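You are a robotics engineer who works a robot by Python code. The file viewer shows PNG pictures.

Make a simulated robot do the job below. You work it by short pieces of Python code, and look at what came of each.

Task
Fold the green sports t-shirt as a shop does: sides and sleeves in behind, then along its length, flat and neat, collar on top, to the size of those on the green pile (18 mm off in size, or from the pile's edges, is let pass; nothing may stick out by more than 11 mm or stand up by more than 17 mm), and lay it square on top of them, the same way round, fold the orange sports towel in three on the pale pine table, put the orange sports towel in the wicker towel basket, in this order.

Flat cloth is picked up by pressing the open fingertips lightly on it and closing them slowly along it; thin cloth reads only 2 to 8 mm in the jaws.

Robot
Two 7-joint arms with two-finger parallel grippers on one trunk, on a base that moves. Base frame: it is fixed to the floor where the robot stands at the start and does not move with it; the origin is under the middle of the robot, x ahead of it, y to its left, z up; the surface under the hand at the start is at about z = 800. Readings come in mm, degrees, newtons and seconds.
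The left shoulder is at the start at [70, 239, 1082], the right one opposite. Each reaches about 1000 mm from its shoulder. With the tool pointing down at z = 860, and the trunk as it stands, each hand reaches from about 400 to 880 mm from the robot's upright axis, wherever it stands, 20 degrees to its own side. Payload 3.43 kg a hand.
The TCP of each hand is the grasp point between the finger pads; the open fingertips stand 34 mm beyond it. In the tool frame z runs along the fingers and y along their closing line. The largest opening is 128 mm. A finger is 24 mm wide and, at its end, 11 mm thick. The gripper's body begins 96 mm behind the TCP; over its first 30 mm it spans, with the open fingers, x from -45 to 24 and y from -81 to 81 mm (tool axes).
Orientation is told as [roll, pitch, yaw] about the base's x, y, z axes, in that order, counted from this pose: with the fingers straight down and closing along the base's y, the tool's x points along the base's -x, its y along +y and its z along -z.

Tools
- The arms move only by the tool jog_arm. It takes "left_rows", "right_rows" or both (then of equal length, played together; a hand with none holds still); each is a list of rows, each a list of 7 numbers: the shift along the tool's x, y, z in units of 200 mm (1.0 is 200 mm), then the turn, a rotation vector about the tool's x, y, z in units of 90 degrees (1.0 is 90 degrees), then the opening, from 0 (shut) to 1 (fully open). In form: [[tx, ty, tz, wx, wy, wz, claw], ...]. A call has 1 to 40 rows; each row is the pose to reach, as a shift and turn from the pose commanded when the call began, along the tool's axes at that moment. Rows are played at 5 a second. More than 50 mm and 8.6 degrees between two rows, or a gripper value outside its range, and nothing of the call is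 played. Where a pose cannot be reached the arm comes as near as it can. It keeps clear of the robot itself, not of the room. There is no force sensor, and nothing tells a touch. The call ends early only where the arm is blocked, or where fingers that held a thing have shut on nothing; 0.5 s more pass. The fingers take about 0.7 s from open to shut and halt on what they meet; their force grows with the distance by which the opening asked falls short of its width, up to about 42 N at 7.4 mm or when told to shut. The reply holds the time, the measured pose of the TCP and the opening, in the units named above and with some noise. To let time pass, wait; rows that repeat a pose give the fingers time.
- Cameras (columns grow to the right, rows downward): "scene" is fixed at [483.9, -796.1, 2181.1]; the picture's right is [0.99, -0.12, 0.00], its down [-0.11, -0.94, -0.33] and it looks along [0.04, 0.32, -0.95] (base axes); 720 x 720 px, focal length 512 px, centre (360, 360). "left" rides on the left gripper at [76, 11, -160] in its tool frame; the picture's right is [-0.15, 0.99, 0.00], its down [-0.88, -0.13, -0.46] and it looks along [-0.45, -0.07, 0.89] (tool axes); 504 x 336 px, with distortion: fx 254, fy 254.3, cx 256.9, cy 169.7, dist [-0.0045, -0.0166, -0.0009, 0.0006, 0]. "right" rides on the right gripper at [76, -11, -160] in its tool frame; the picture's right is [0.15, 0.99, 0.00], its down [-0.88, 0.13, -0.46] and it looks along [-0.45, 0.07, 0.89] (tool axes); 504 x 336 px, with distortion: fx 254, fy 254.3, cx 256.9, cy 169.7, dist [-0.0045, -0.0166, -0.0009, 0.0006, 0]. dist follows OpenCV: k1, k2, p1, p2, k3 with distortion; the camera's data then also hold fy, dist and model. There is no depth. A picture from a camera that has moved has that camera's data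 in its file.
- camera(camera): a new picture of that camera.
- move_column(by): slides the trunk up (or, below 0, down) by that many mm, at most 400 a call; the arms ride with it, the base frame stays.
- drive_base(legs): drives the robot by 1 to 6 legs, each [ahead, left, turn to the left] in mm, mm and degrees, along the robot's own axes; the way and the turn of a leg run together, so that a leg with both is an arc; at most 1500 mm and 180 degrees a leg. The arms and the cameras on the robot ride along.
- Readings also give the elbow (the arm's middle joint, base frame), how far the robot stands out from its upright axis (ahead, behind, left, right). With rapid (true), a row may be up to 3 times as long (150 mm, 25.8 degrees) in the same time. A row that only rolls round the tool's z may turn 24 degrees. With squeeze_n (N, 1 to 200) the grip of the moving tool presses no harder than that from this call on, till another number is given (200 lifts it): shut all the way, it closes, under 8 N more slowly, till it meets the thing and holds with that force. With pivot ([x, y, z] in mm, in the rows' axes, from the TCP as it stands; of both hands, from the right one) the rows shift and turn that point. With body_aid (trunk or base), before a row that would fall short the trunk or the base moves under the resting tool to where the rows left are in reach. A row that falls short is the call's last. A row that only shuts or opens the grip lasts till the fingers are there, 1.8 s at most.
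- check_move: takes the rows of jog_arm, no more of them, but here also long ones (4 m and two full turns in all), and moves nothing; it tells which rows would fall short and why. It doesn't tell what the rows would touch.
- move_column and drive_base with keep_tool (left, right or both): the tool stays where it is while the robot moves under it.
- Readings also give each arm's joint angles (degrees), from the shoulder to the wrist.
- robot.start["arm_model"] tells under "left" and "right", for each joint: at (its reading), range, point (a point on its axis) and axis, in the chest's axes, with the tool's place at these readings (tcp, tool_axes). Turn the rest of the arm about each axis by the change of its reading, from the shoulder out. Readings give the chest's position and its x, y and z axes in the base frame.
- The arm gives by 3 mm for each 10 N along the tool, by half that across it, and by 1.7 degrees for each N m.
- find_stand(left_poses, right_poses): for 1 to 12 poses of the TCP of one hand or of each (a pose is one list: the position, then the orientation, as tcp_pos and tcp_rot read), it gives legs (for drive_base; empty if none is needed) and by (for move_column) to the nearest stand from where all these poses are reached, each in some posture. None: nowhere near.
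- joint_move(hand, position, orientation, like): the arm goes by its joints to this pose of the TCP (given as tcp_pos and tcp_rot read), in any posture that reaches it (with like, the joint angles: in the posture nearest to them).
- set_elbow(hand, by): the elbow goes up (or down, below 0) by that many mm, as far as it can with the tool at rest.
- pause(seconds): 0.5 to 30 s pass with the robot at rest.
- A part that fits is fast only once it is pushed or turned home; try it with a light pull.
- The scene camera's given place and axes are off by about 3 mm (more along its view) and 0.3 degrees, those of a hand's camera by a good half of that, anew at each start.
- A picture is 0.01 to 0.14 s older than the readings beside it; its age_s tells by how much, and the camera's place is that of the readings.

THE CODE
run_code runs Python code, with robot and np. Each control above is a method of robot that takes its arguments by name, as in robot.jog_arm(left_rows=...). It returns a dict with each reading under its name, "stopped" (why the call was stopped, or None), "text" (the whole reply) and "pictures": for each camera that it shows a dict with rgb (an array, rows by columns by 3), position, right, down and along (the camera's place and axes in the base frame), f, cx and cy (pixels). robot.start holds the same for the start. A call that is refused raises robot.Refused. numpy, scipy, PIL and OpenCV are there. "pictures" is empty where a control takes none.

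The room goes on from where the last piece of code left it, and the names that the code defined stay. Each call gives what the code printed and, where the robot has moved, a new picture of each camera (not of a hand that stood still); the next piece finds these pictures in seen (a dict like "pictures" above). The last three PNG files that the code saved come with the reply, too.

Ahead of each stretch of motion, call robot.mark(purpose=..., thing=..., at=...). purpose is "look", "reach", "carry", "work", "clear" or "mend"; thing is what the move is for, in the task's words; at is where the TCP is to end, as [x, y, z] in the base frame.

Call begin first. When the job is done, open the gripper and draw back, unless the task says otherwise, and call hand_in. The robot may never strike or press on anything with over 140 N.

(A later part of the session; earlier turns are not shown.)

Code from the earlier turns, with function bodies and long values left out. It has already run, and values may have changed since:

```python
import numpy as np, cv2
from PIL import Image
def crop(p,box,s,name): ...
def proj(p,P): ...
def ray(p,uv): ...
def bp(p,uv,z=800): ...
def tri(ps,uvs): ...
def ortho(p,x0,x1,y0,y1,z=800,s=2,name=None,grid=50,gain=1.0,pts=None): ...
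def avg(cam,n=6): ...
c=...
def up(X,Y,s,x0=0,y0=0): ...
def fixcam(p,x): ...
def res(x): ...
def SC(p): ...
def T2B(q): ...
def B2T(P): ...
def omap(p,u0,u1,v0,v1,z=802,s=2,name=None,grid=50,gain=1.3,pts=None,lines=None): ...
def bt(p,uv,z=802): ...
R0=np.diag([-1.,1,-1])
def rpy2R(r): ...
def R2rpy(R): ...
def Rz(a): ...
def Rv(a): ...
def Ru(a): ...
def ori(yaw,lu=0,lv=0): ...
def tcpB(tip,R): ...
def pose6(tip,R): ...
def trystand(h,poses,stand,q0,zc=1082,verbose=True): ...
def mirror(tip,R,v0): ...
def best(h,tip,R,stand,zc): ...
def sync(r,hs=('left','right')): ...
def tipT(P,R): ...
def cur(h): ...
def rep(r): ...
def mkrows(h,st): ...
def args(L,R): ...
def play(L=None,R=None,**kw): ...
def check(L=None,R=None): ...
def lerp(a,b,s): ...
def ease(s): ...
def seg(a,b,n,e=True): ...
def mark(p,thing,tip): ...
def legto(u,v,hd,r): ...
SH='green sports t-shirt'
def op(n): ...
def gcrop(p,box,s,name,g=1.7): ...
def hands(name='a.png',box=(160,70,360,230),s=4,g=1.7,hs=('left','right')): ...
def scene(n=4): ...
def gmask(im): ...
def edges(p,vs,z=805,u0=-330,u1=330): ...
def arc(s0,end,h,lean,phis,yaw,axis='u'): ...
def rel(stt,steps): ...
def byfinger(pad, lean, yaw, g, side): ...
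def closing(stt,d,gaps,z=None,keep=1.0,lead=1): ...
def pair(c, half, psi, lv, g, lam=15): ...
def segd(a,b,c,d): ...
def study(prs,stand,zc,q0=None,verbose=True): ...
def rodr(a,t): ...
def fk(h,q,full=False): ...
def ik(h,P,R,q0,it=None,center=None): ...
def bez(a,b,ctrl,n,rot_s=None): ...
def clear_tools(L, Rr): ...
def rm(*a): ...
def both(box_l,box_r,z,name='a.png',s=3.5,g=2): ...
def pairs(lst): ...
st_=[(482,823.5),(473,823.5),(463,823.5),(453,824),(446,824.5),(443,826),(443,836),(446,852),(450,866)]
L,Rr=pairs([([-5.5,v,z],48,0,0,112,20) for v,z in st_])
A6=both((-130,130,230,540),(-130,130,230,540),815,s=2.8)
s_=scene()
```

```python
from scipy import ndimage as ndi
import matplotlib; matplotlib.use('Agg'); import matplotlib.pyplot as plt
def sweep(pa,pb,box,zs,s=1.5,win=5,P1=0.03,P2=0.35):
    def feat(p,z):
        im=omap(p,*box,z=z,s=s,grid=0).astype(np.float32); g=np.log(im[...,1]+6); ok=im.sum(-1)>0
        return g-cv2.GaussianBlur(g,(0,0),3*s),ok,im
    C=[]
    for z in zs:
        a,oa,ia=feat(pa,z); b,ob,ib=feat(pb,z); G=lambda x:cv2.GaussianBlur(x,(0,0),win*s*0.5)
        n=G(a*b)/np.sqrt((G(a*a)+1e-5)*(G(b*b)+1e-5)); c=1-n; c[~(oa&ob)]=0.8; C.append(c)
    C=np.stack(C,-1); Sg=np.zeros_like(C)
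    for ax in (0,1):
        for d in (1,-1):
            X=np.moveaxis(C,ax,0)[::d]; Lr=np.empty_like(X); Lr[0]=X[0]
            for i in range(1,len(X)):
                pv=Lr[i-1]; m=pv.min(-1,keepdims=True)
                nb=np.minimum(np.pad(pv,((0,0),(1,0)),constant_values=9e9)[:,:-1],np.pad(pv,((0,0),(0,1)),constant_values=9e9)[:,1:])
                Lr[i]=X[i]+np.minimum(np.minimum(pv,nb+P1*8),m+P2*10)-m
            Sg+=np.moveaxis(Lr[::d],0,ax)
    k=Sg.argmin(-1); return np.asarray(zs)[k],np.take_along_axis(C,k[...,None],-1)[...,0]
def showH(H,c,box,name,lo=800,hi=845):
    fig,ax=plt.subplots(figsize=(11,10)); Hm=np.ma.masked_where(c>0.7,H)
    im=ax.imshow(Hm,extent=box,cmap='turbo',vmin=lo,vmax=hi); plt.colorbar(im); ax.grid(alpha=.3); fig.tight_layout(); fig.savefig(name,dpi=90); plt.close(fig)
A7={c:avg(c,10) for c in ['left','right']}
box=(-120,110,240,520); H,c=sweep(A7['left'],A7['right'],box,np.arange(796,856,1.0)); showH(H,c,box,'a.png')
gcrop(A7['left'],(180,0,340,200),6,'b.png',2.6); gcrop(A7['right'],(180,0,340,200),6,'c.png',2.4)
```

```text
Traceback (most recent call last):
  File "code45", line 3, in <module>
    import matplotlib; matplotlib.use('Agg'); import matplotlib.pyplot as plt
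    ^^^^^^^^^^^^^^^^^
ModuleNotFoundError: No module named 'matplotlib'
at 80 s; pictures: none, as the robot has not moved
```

```python
def sweep(pa,pb,box,zs,s=1.5,win=5,P1=0.03,P2=0.35):
    def feat(p,z):
        im=omap(p,*box,z=z,s=s,grid=0).astype(np.float32); g=np.log(im[...,1]+6); ok=im.sum(-1)>0
        return g-cv2.GaussianBlur(g,(0,0),3*s),ok,im
    C=[]
    for z in zs:
        a,oa,ia=feat(pa,z); b,ob,ib=feat(pb,z); G=lambda x:cv2.GaussianBlur(x,(0,0),win*s*0.5)
        n=G(a*b)/np.sqrt((G(a*a)+1e-5)*(G(b*b)+1e-5)); c=1-n; c[~(oa&ob)]=0.8; C.append(c)
    C=np.stack(C,-1); Sg=np.zeros_like(C)
    for ax in (0,1):
        for d in (1,-1):
            X=np.moveaxis(C,ax,0)[::d]; Lr=np.empty_like(X); Lr[0]=X[0]
            for i in range(1,len(X)):
                pv=Lr[i-1]; m=pv.min(-1,keepdims=True)
                nb=np.minimum(np.pad(pv,((0,0),(1,0)),constant_values=9e9)[:,:-1],np.pad(pv,((0,0),(0,1)),constant_values=9e9)[:,1:])
                Lr[i]=X[i]+np.minimum(np.minimum(pv,nb+P1*8),m+P2*10)-m
            Sg+=np.moveaxis(Lr[::d],0,ax)
    k=Sg.argmin(-1); return np.asarray(zs)[k],np.take_along_axis(C,k[...,None],-1)[...,0]
def showH(H,c,box,name,lo=800,hi=845,s=3.5,step=20):
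    g=np.clip((H-lo)/(hi-lo)*255,0,255).astype(np.uint8); im=cv2.applyColorMap(g,cv2.COLORMAP_TURBO)[...,::-1].copy(); im[c>0.7]=90
    k=H.shape[1]/(box[1]-box[0]); im=cv2.resize(im,None,fx=s/k,fy=s/k,interpolation=cv2.INTER_NEAREST)
    for u in range(box[0]+step,box[1],step):
        cv2.putText(im,str(u),(int((u-box[0])*s)-10,12),0,0.42,(255,255,255),1,cv2.LINE_AA)
        for v in range(box[2]+step,box[3],step):
            i,j=int((box[3]-v)*k),int((u-box[0])*k)
            if c[i,j]<0.7: cv2.putText(im,'%d'%(np.median(H[i-2:i+3,j-2:j+3])-800),(int((u-box[0])*s)-8,int((box[3]-v)*s)+5),0,0.5,(0,0,0),1,cv2.LINE_AA)
    for v in range(box[2]+step,box[3],step): cv2.putText(im,str(v),(2,int((box[3]-v)*s)+4),0,0.42,(255,255,255),1,cv2.LINE_AA)
    Image.fromarray(im).save(name)
A7={c:avg(c,10) for c in ['left','right']}
box=(-120,120,240,520); H,c=sweep(A7['left'],A7['right'],box,np.arange(796,856,1.0)); showH(H,c,box,'a.png')
gcrop(A7['left'],(180,0,340,200),6,'b.png',2.6); gcrop(A7['right'],(180,0,340,200),6,'c.png',2.4)
```

```text
at 80 s; pictures: a.png, b.png, c.png
```

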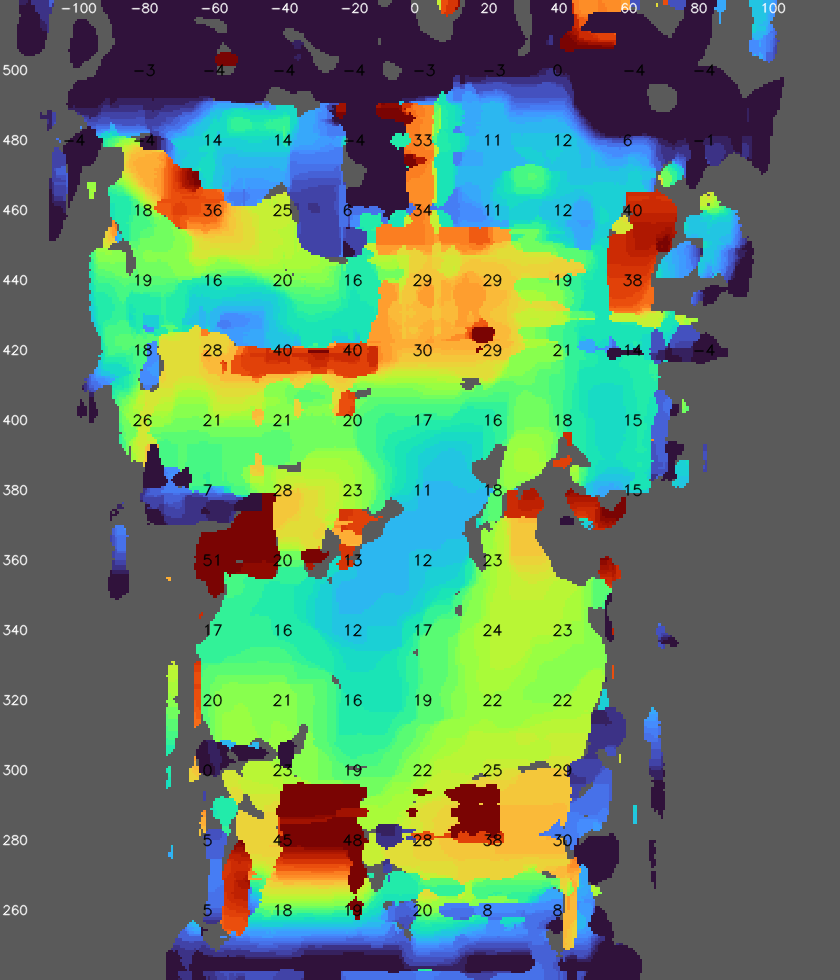

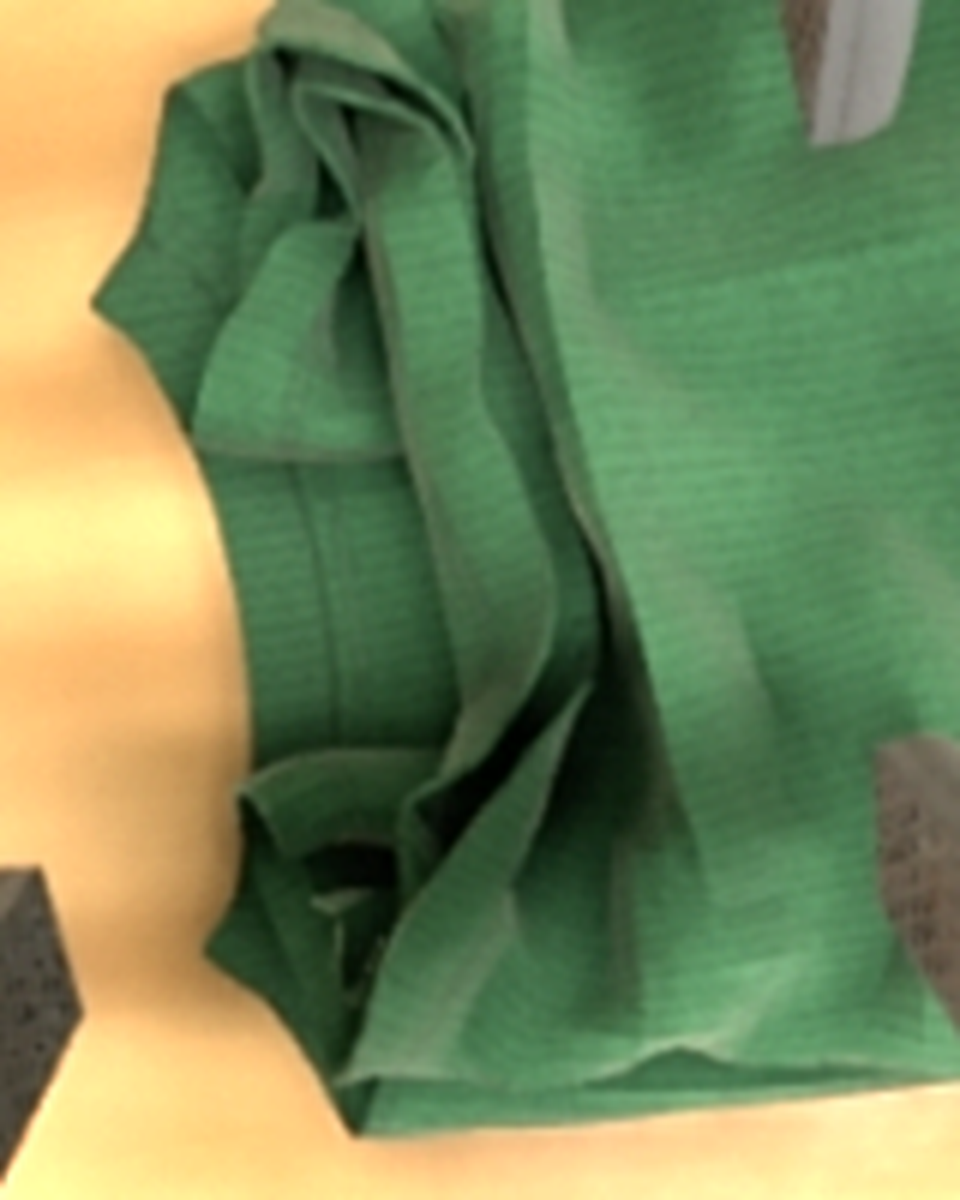

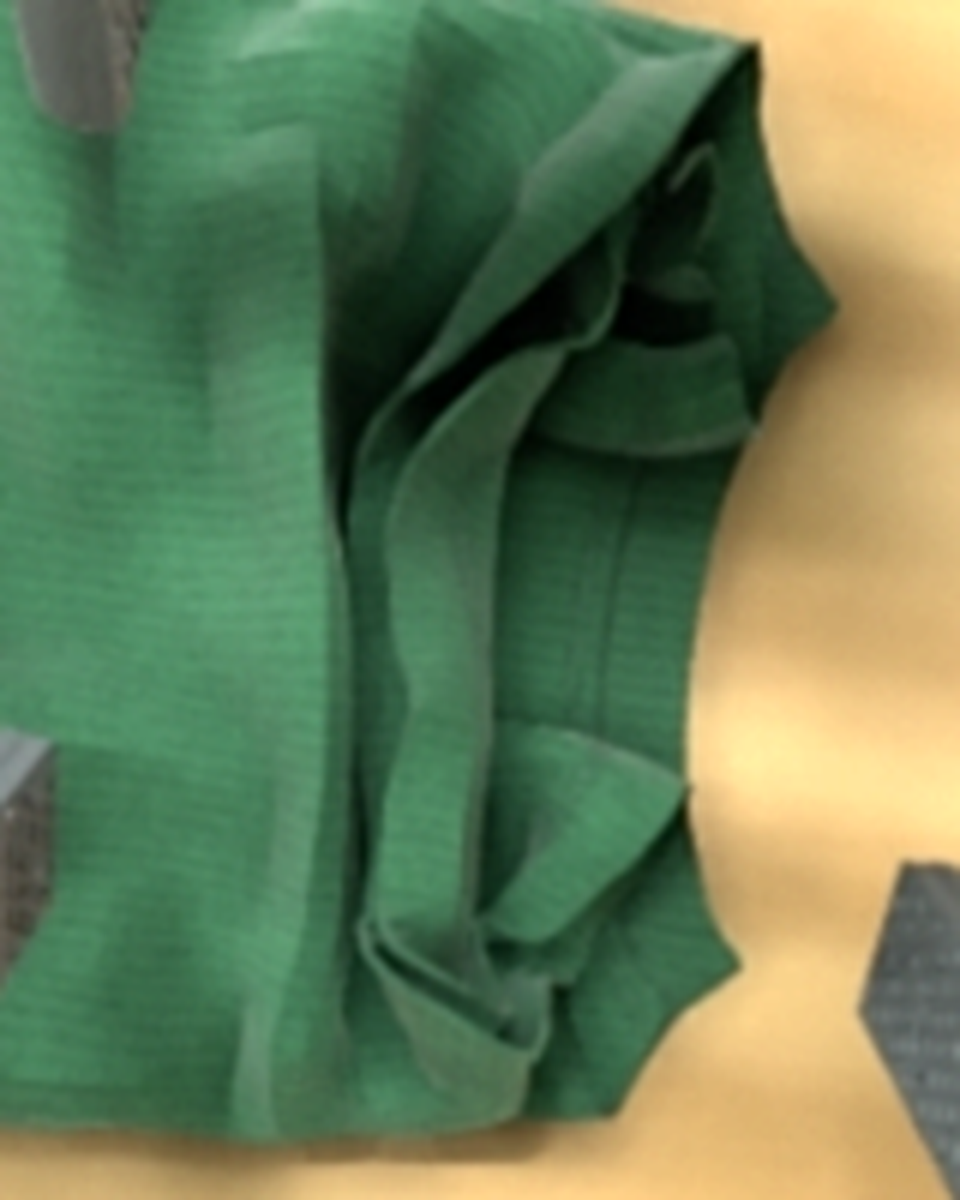

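```python
def pair2(cl,cr,lv,g,lam=16,lvr=None,gr=None):
    return (np.array(cl,float),Ru(lv)@Rv(-lam)@Rz(180)@R0,g),(np.array(cr,float),Ru(lv if lvr is None else lvr)@Rv(lam)@Rz(0)@R0,g if gr is None else gr)
l1,r1=pair2([-62,459,858],[61,450,858],0,42); l2,r2=pair2([-62,459,829],[61,450,829],0,42)
L=seg(cur('left'),l1,4)+seg(l1,l2,4); Rr=seg(cur('right'),r1,4)+seg(r1,r2,4)
mark('mend',SH,l2[0]); r=play(L,Rr)
hands('c.png',box=(170,0,350,200),s=4.5,g=2.5)
```

```text
t 81.6 base [-618.5  462.5] -0.5 chest z 1193.5
  left tip [-61.7 458.3 829.2] cmd [-62. 459. 829.] rpy [  0.   16.  179.8] gap 41.9 q [  98.   12. -116.  113. -110.   69.  107.]
  right tip [ 60.9 449.8 829.7] cmd [ 61. 450. 829.] rpy [-0.1 16.2  0.1] gap 42.2 q [  84.    4.  -97.   52.  -78.   91. -133.]
at 82 s; pictures: scene, right, left, c.png
```

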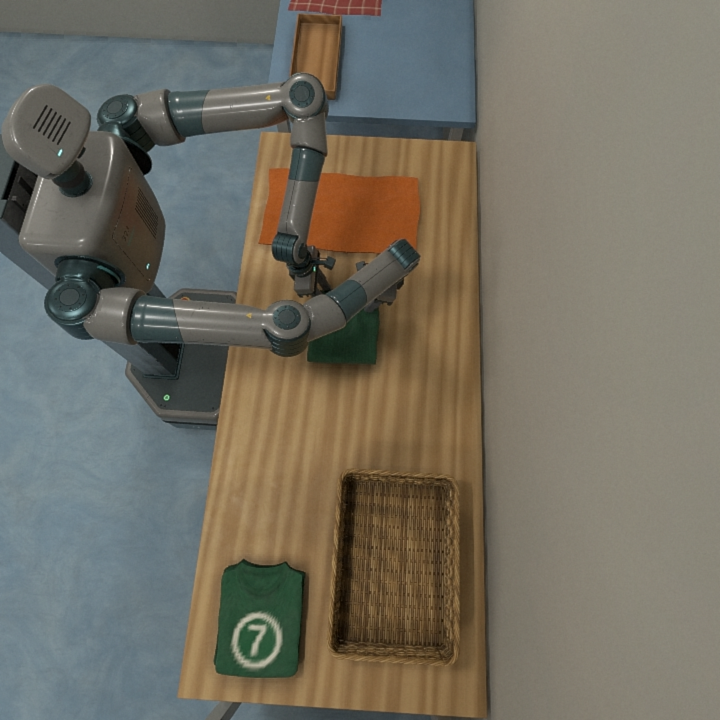

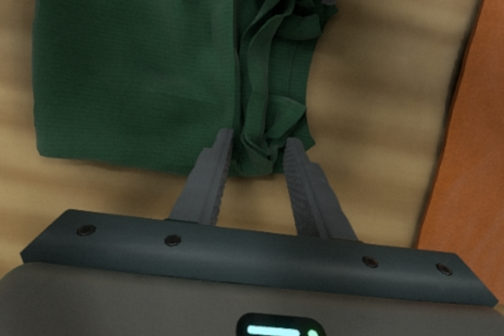

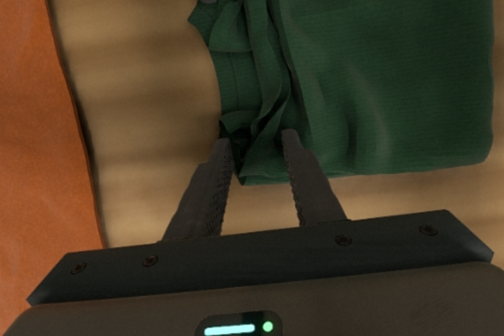

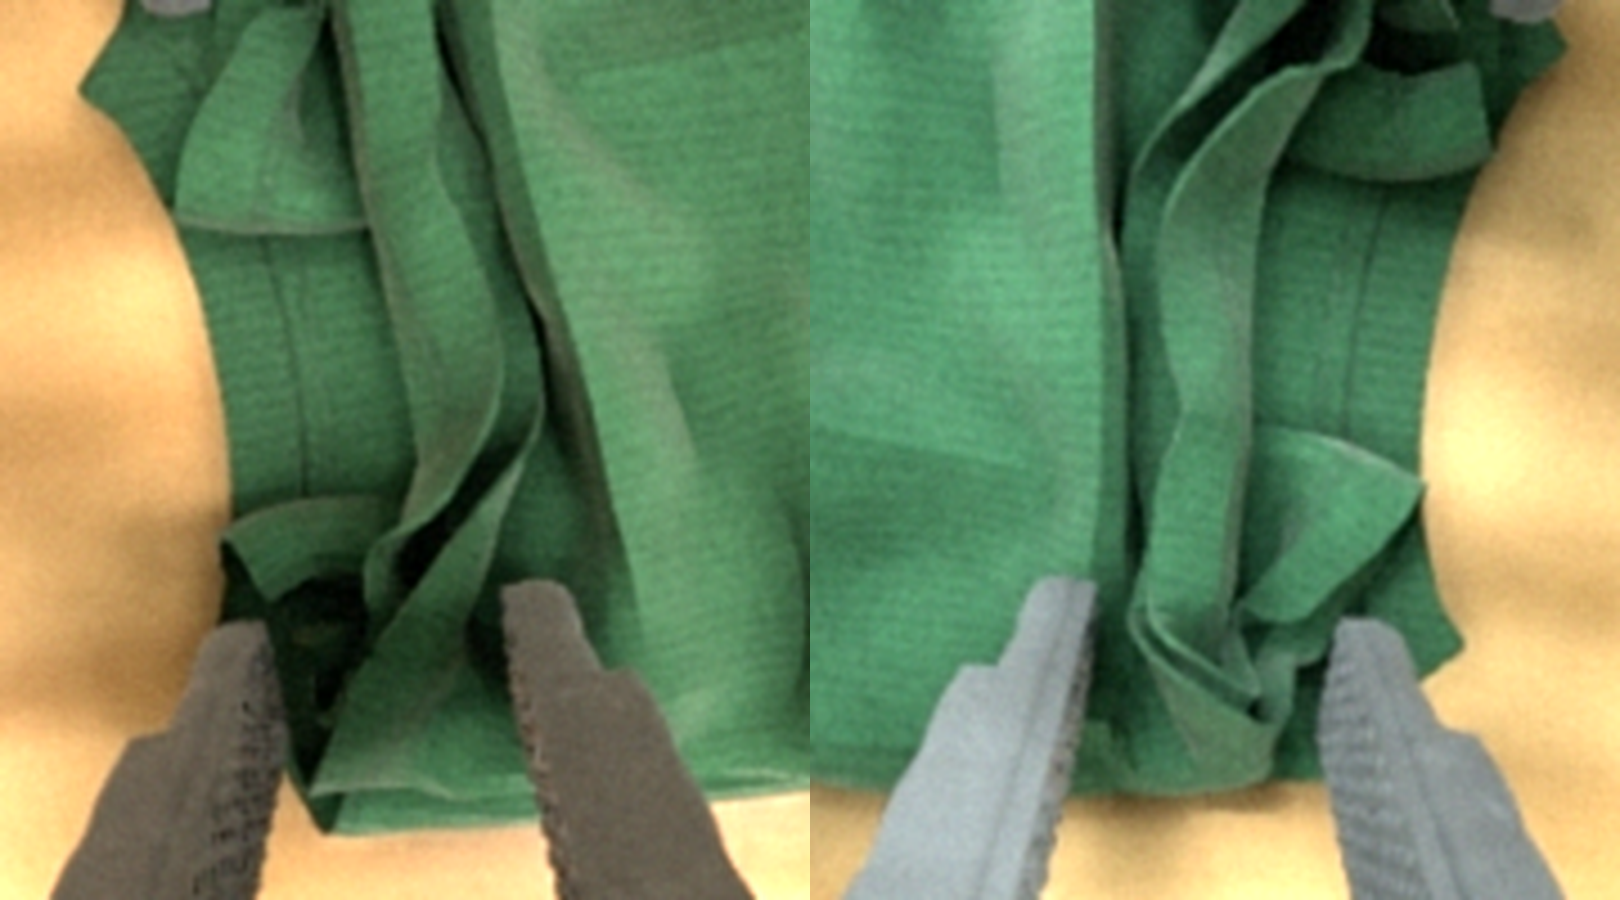

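```python
def P2(lst):
    ps=[pair2(*a) for a in lst]; return [p[0] for p in ps],[p[1] for p in ps]
L,Rr=P2([([-62,459,828],[61,454,829],0,36),([-62,459,826],[61,455,827],0,27),([-62,459,825],[61,455,826],0,18),([-62,459,825],[61,455,826],0,0),([-62,459,825],[61,455,826],0,0),
  ([-63,460,834],[61,457,835],4,0),([-64,463,843],[61,461,844],9,0),([-65,466,848],[61,465,849],14,0)])
r=play(L,Rr)
hands('c.png',box=(150,0,370,200),s=3.7,g=2.5)
```

```text
t 84.4 base [-618.5  462.5] -0.5 chest z 1189.4
  left tip [-64.9 465.5 848.6] cmd [-65. 466. 848.] rpy [  14.5   15.6 -176. ] gap 3.4 q [  97.   23. -113.  120. -116.   59.  109.]
  right tip [ 61.7 464.6 849.6] cmd [ 61. 465. 849.] rpy [-14.5  15.3  -3.9] gap 3.6 q [  87.   -7. -102.   40.  -81.  101. -132.]
at 85 s; pictures: scene, right, left, c.png
```

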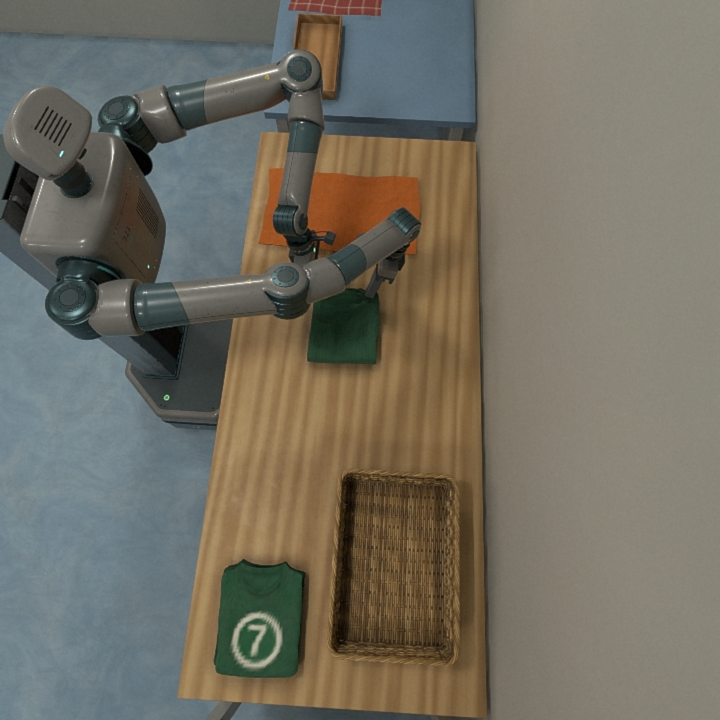

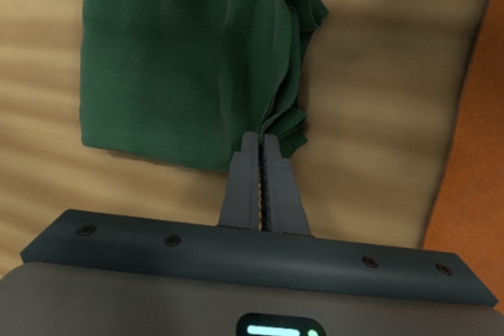

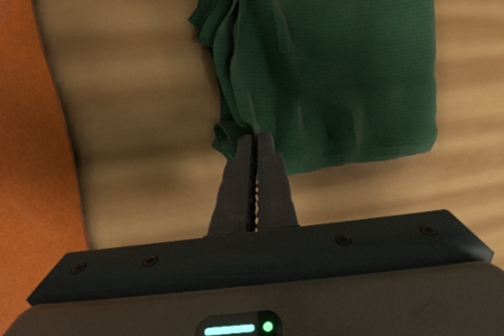

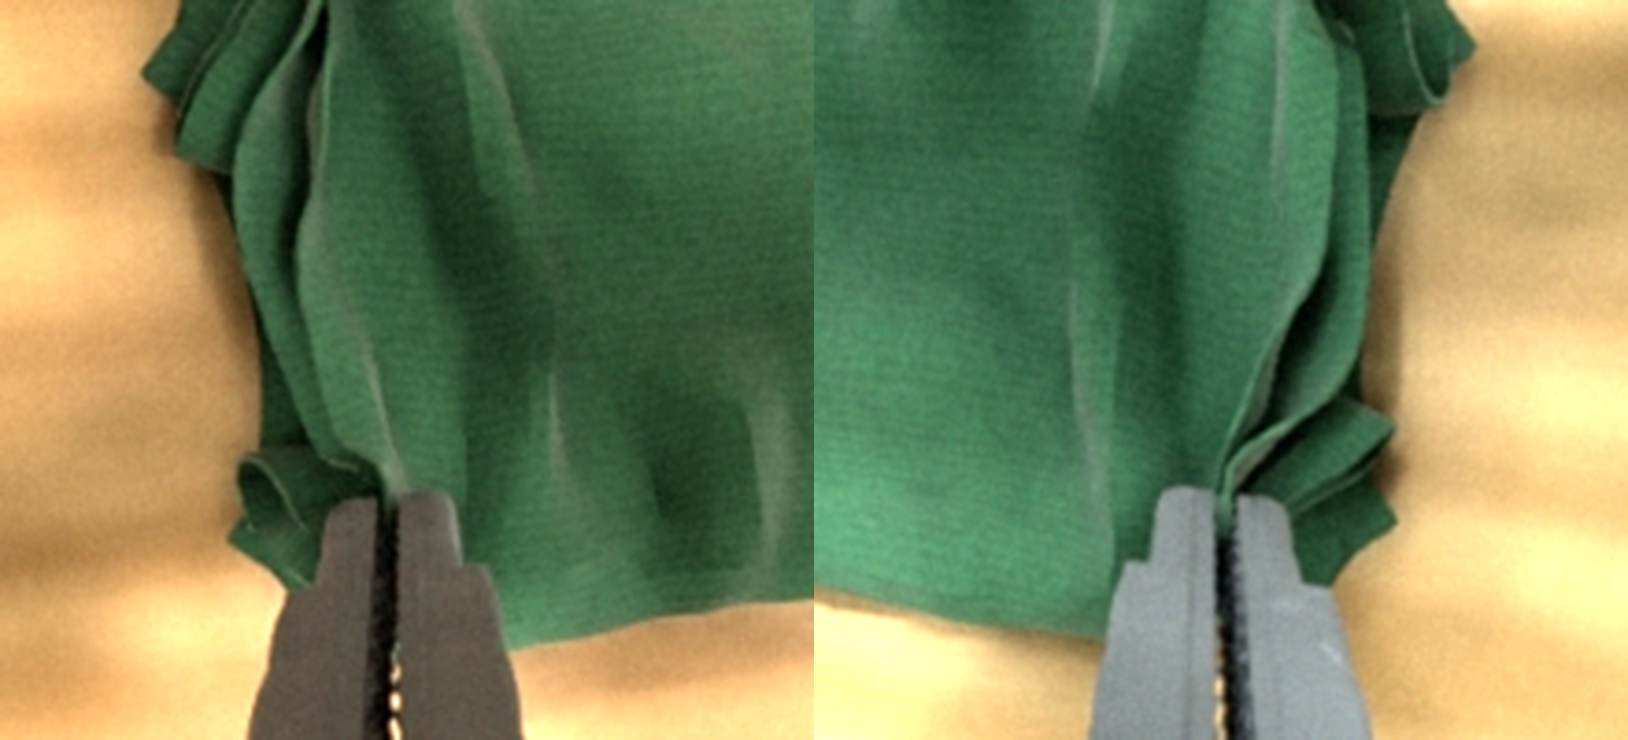

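```python
A8=both((-130,130,230,540),(-130,130,230,540),815,s=2.8,g=2.2)
s_=scene(); omap(s_,-220,200,200,540,z=815,s=2.6,name='b.png',grid=20,gain=1.8);
```

```text
at 85 s; pictures: a.png, b.png
```

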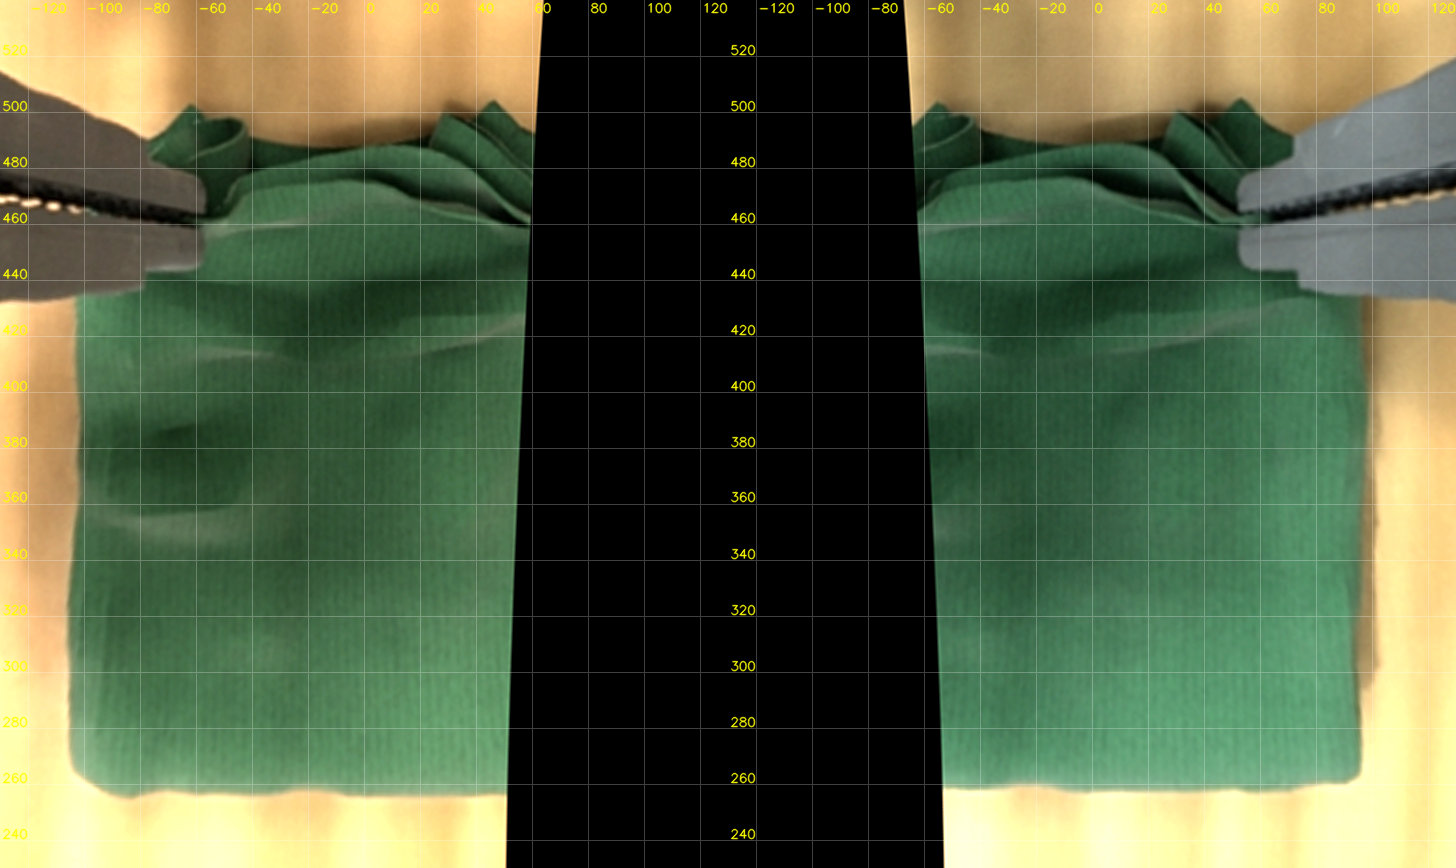

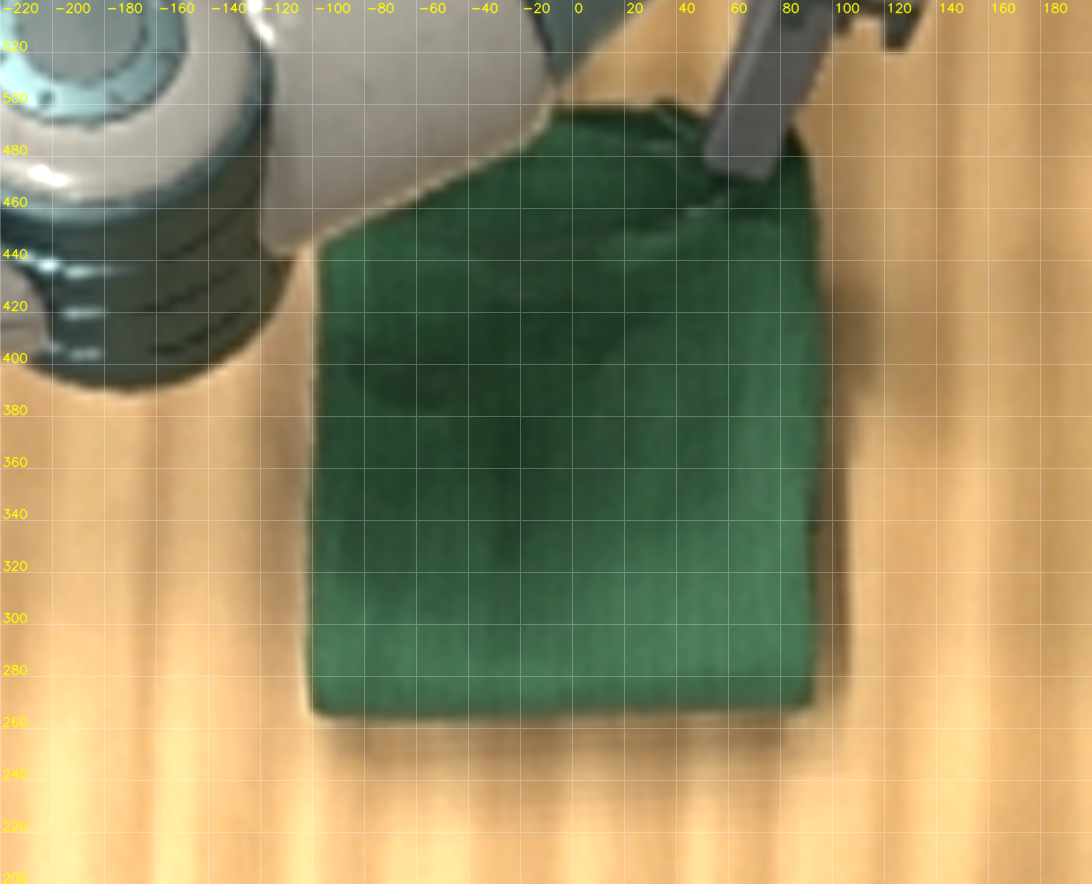

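```python
L,Rr=P2([([-66,461,848],[61,460,849],14,0),([-67,454,845],[61,454,846],14,0),([-68,447,840],[61,447,841],15,0),([-68,442,834],[61,442,835],16,0),([-68,442,829],[61,442,829],18,0),([-68,446,826],[61,446,826],20,0)])
r=play(L,Rr)
A8=both((-130,130,230,540),(-130,130,230,540),815,s=2.8,g=2.2)
s_=scene(); omap(s_,-220,200,200,540,z=815,s=2.6,name='b.png',grid=20,gain=1.8);
```

```text
t 87.2 base [-618.5  462.5] -0.5 chest z 1189.4
  left tip [-68.1 446.3 826.7] cmd [-68. 446. 826.] rpy [  20.9   15.3 -174.2] gap 3.2 q [  91.   24. -112.  120. -123.   56.  111.]
  right tip [ 61.  445.9 826.6] cmd [ 61. 446. 826.] rpy [-20.7  15.   -5.6] gap 3.6 q [  85.  -10. -106.   35.  -83.  102. -133.]
at 87 s; pictures: scene, right, left, a.png, b.png
```

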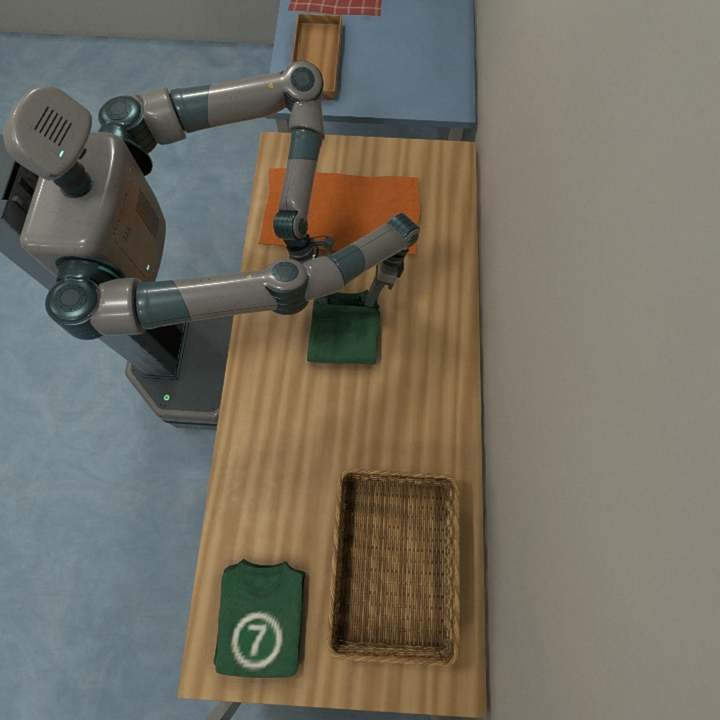

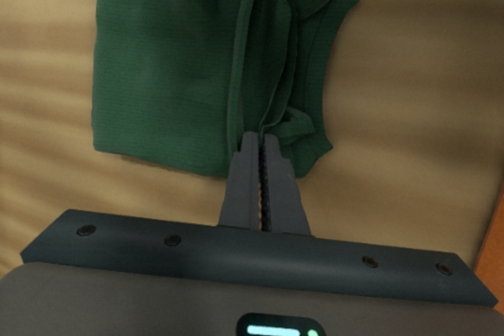

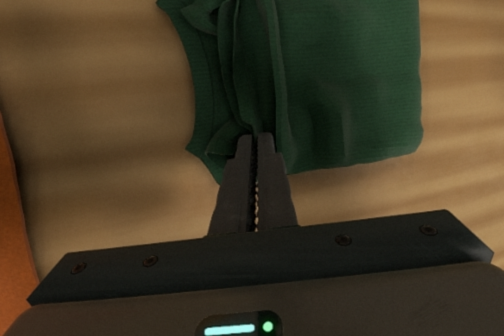

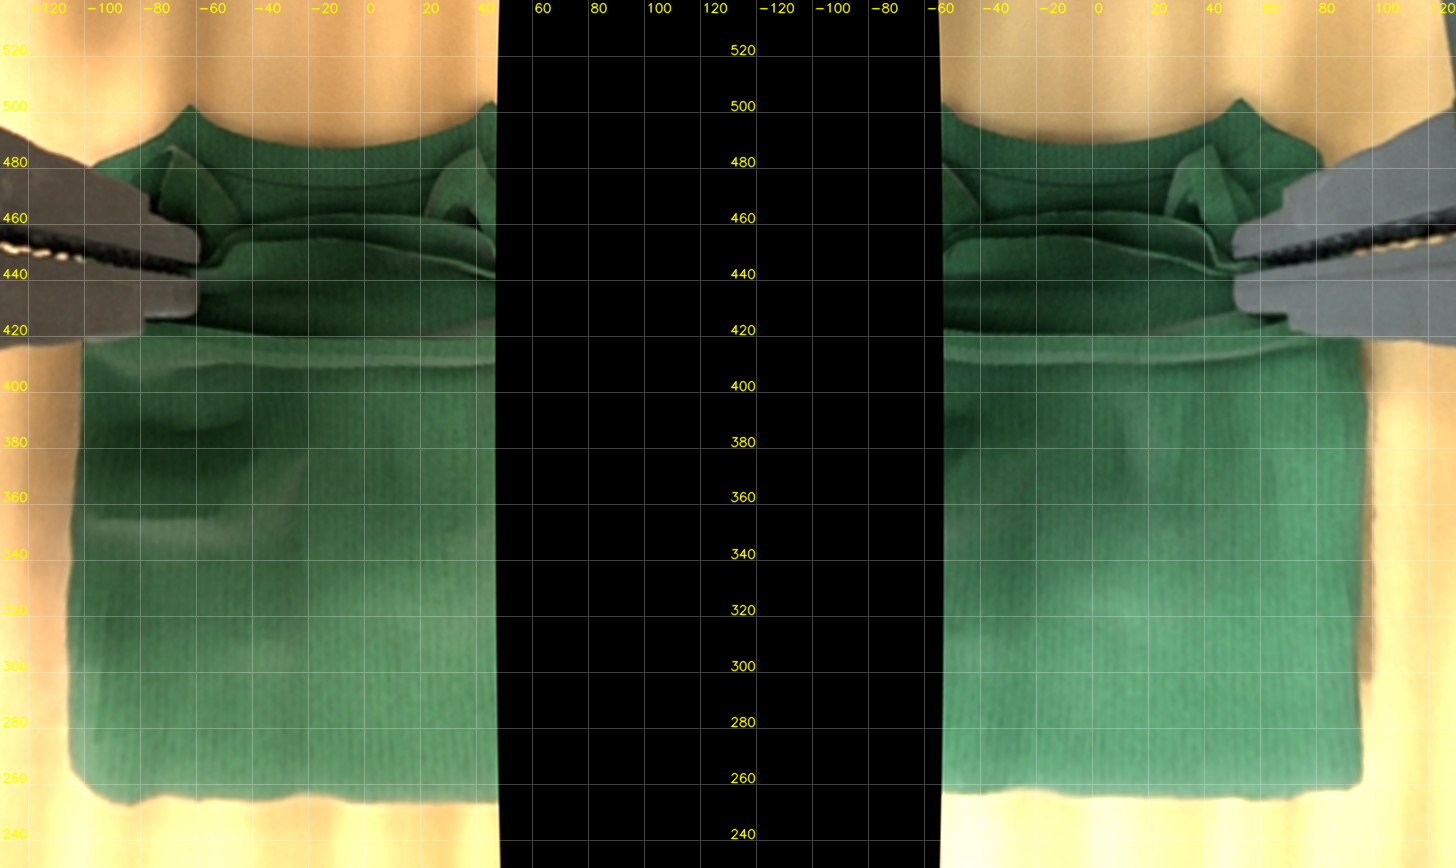

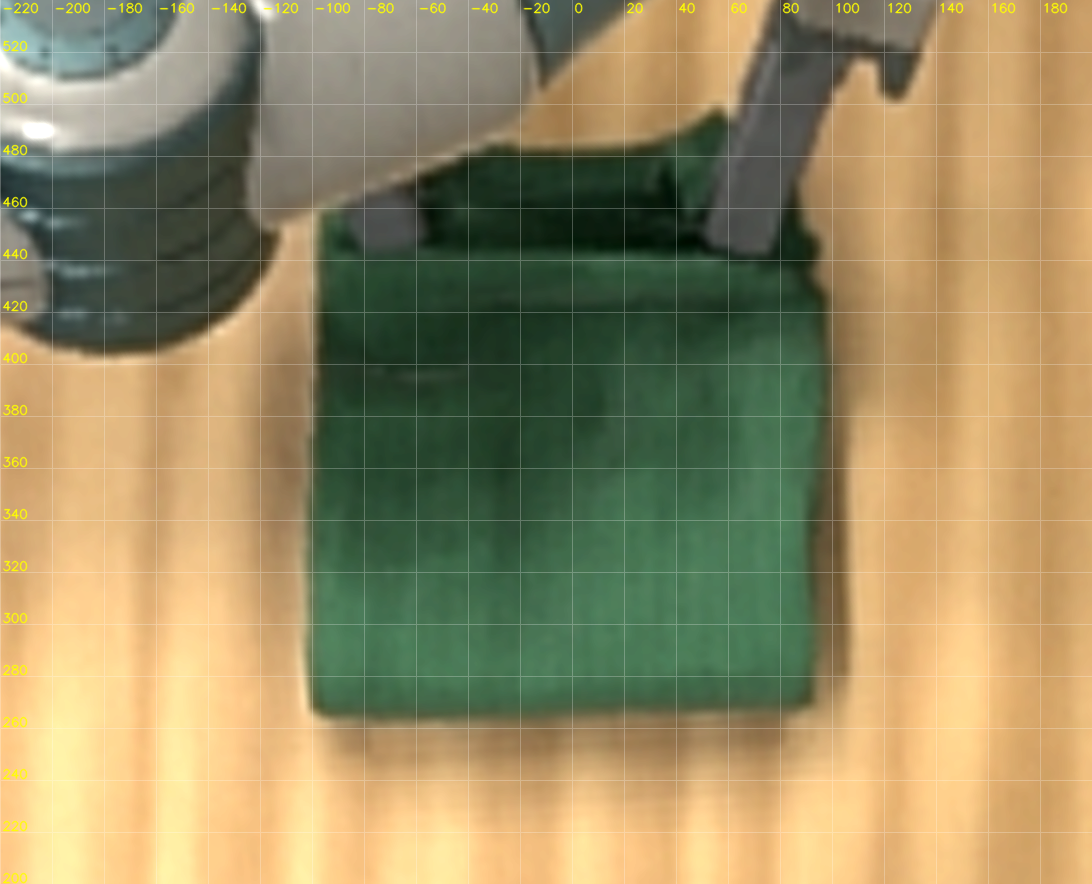

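```python
UL,UR=-77,63
L,Rr=P2([([-70,450,825],[62,450,825],17,0,15.5),([-71,452,825],[62,452,825],15,8,15),([-73,456,826],[62,456,826],13,22,14.3),([-75,460,827],[63,460,827],11,35,13.6),([UL,463,827],[UR,463,827],10,47,13),
         ([UL,463,821],[UR,463,821],10,47,13),([UL,463,814],[UR,463,814],10,47,13),([UL,463,809],[UR,463,809],10,47,13),([UL,463,806.3],[UR,463,806.3],10,47,13)])
print(clear_tools(L,Rr))
mark('reach',SH,L[-1][0]); r=play(L,Rr)
hands('c.png',box=(170,0,350,200),s=4.5,g=2.5)
```

```text
[41. 39. 36. 33. 31. 31. 31. 31. 31.]
t 89.7 base [-618.5  462.5] -0.5 chest z 1190.1
  left tip [-76.8 462.6 807.9] cmd [-77.  463.  806.3] rpy [  10.    12.7 -177.6] gap 46.4 q [  94.   19. -116.  117. -114.   60.  107.]
  right tip [ 62.5 462.7 808.9] cmd [ 63.  463.  806.3] rpy [-10.4  12.7  -2.4] gap 47.3 q [  84.   -3. -102.   46.  -83.   93. -130.]
at 90 s; pictures: scene, right, left, c.png
```

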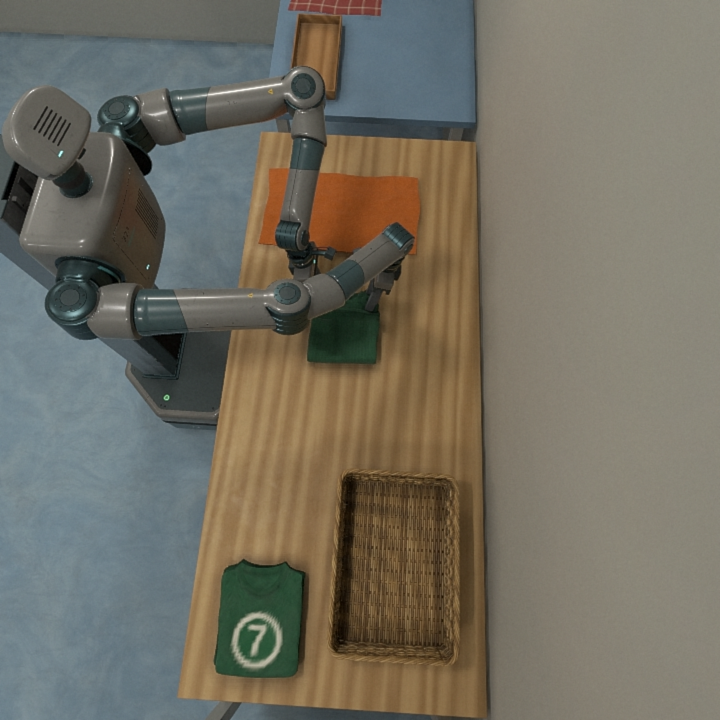

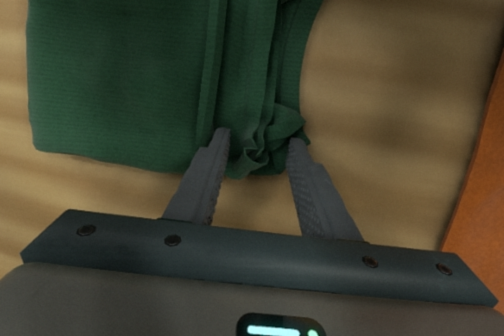

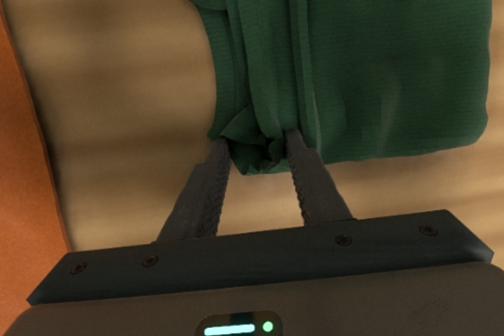

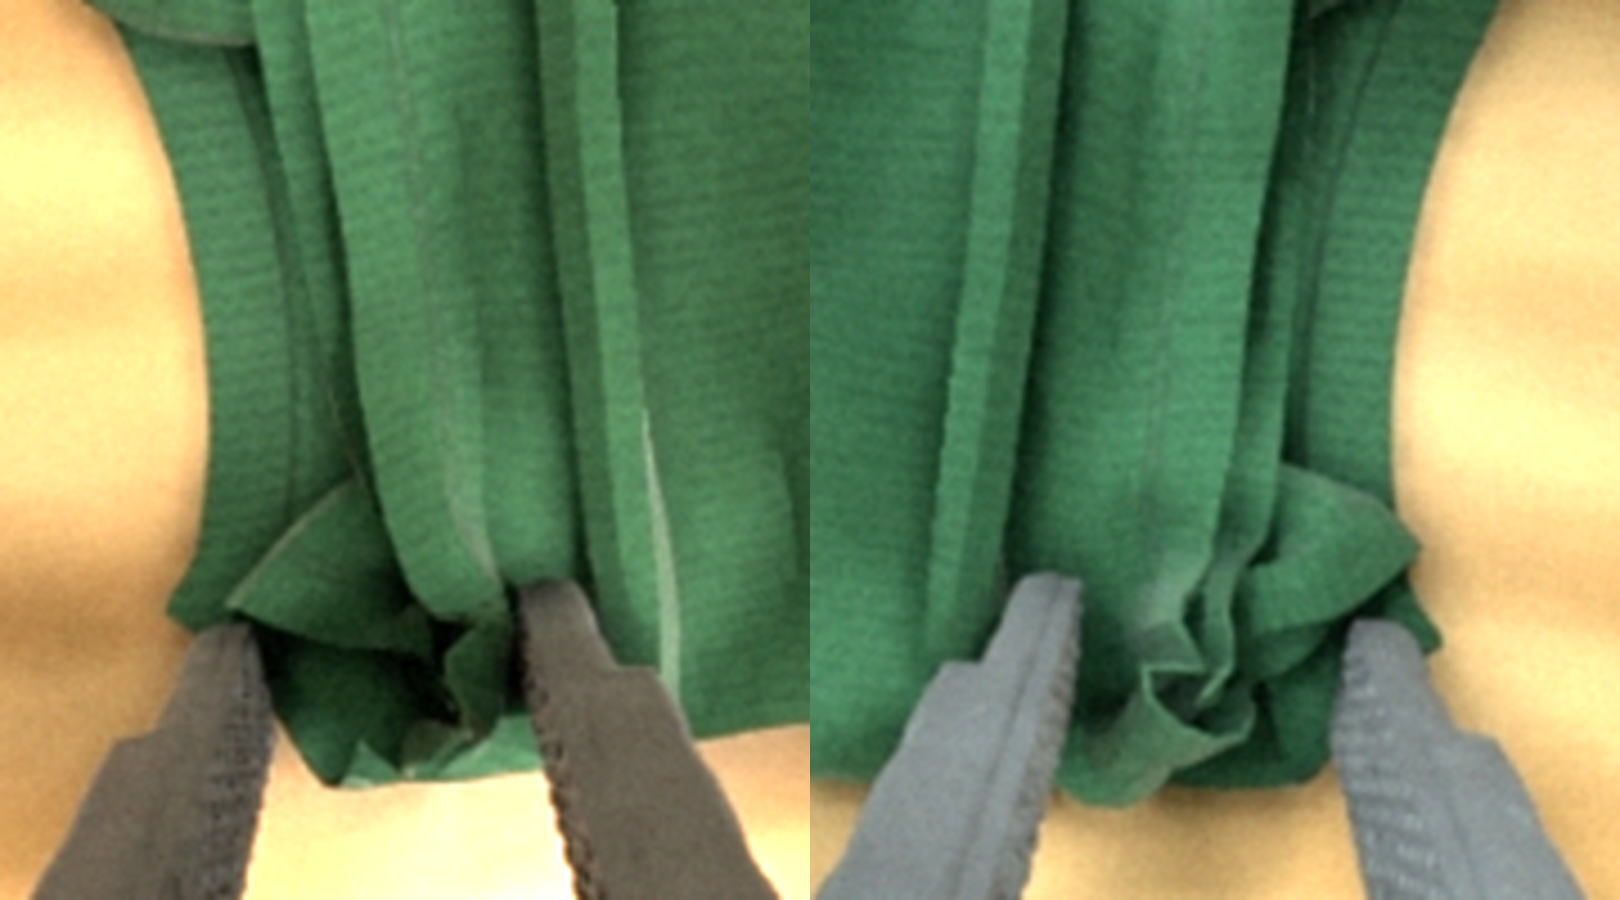

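```python
gs=[47,42,37,32,27,22,17,12,0,0,0]; gp=[42,37,32,27,22,17,12,8,7,7,7]; lvs=[10.5,11.3,12.3,13.5,15,16.5,17.5,18,18,18,18]
lst=[]
for g,p,lv in zip(gs,gp,lvs):
    v=440+p/2*np.cos(np.radians(lv)); lst.append(([UL,v,805.6],[UR,v,806.2],lv,g,13))
L,Rr=P2(lst[:10])
mark('work',SH,L[-1][0]); r=play(L,Rr)
hands('c.png',box=(170,0,350,200),s=4.5,g=2.5)
A8=both((-130,130,230,540),(-130,130,230,540),815,s=2.8,g=2.2)
```

```text
t 97.0 base [-618.5  462.5] -0.5 chest z 1190.0
  left tip [-76.3 443.4 808.3] cmd [-77.  443.3 805.6] rpy [  18.8   13.  -175.8] gap 8.2 q [  91.   22. -113.  118. -120.   55.  109.]
  right tip [ 62.5 444.3 810.2] cmd [ 63.  443.3 806.2] rpy [-18.7  12.4  -4.3] gap 6.4 q [  84.   -6. -106.   42.  -85.   98. -130.]
at 97 s; pictures: scene, right, left, c.png, a.png
```

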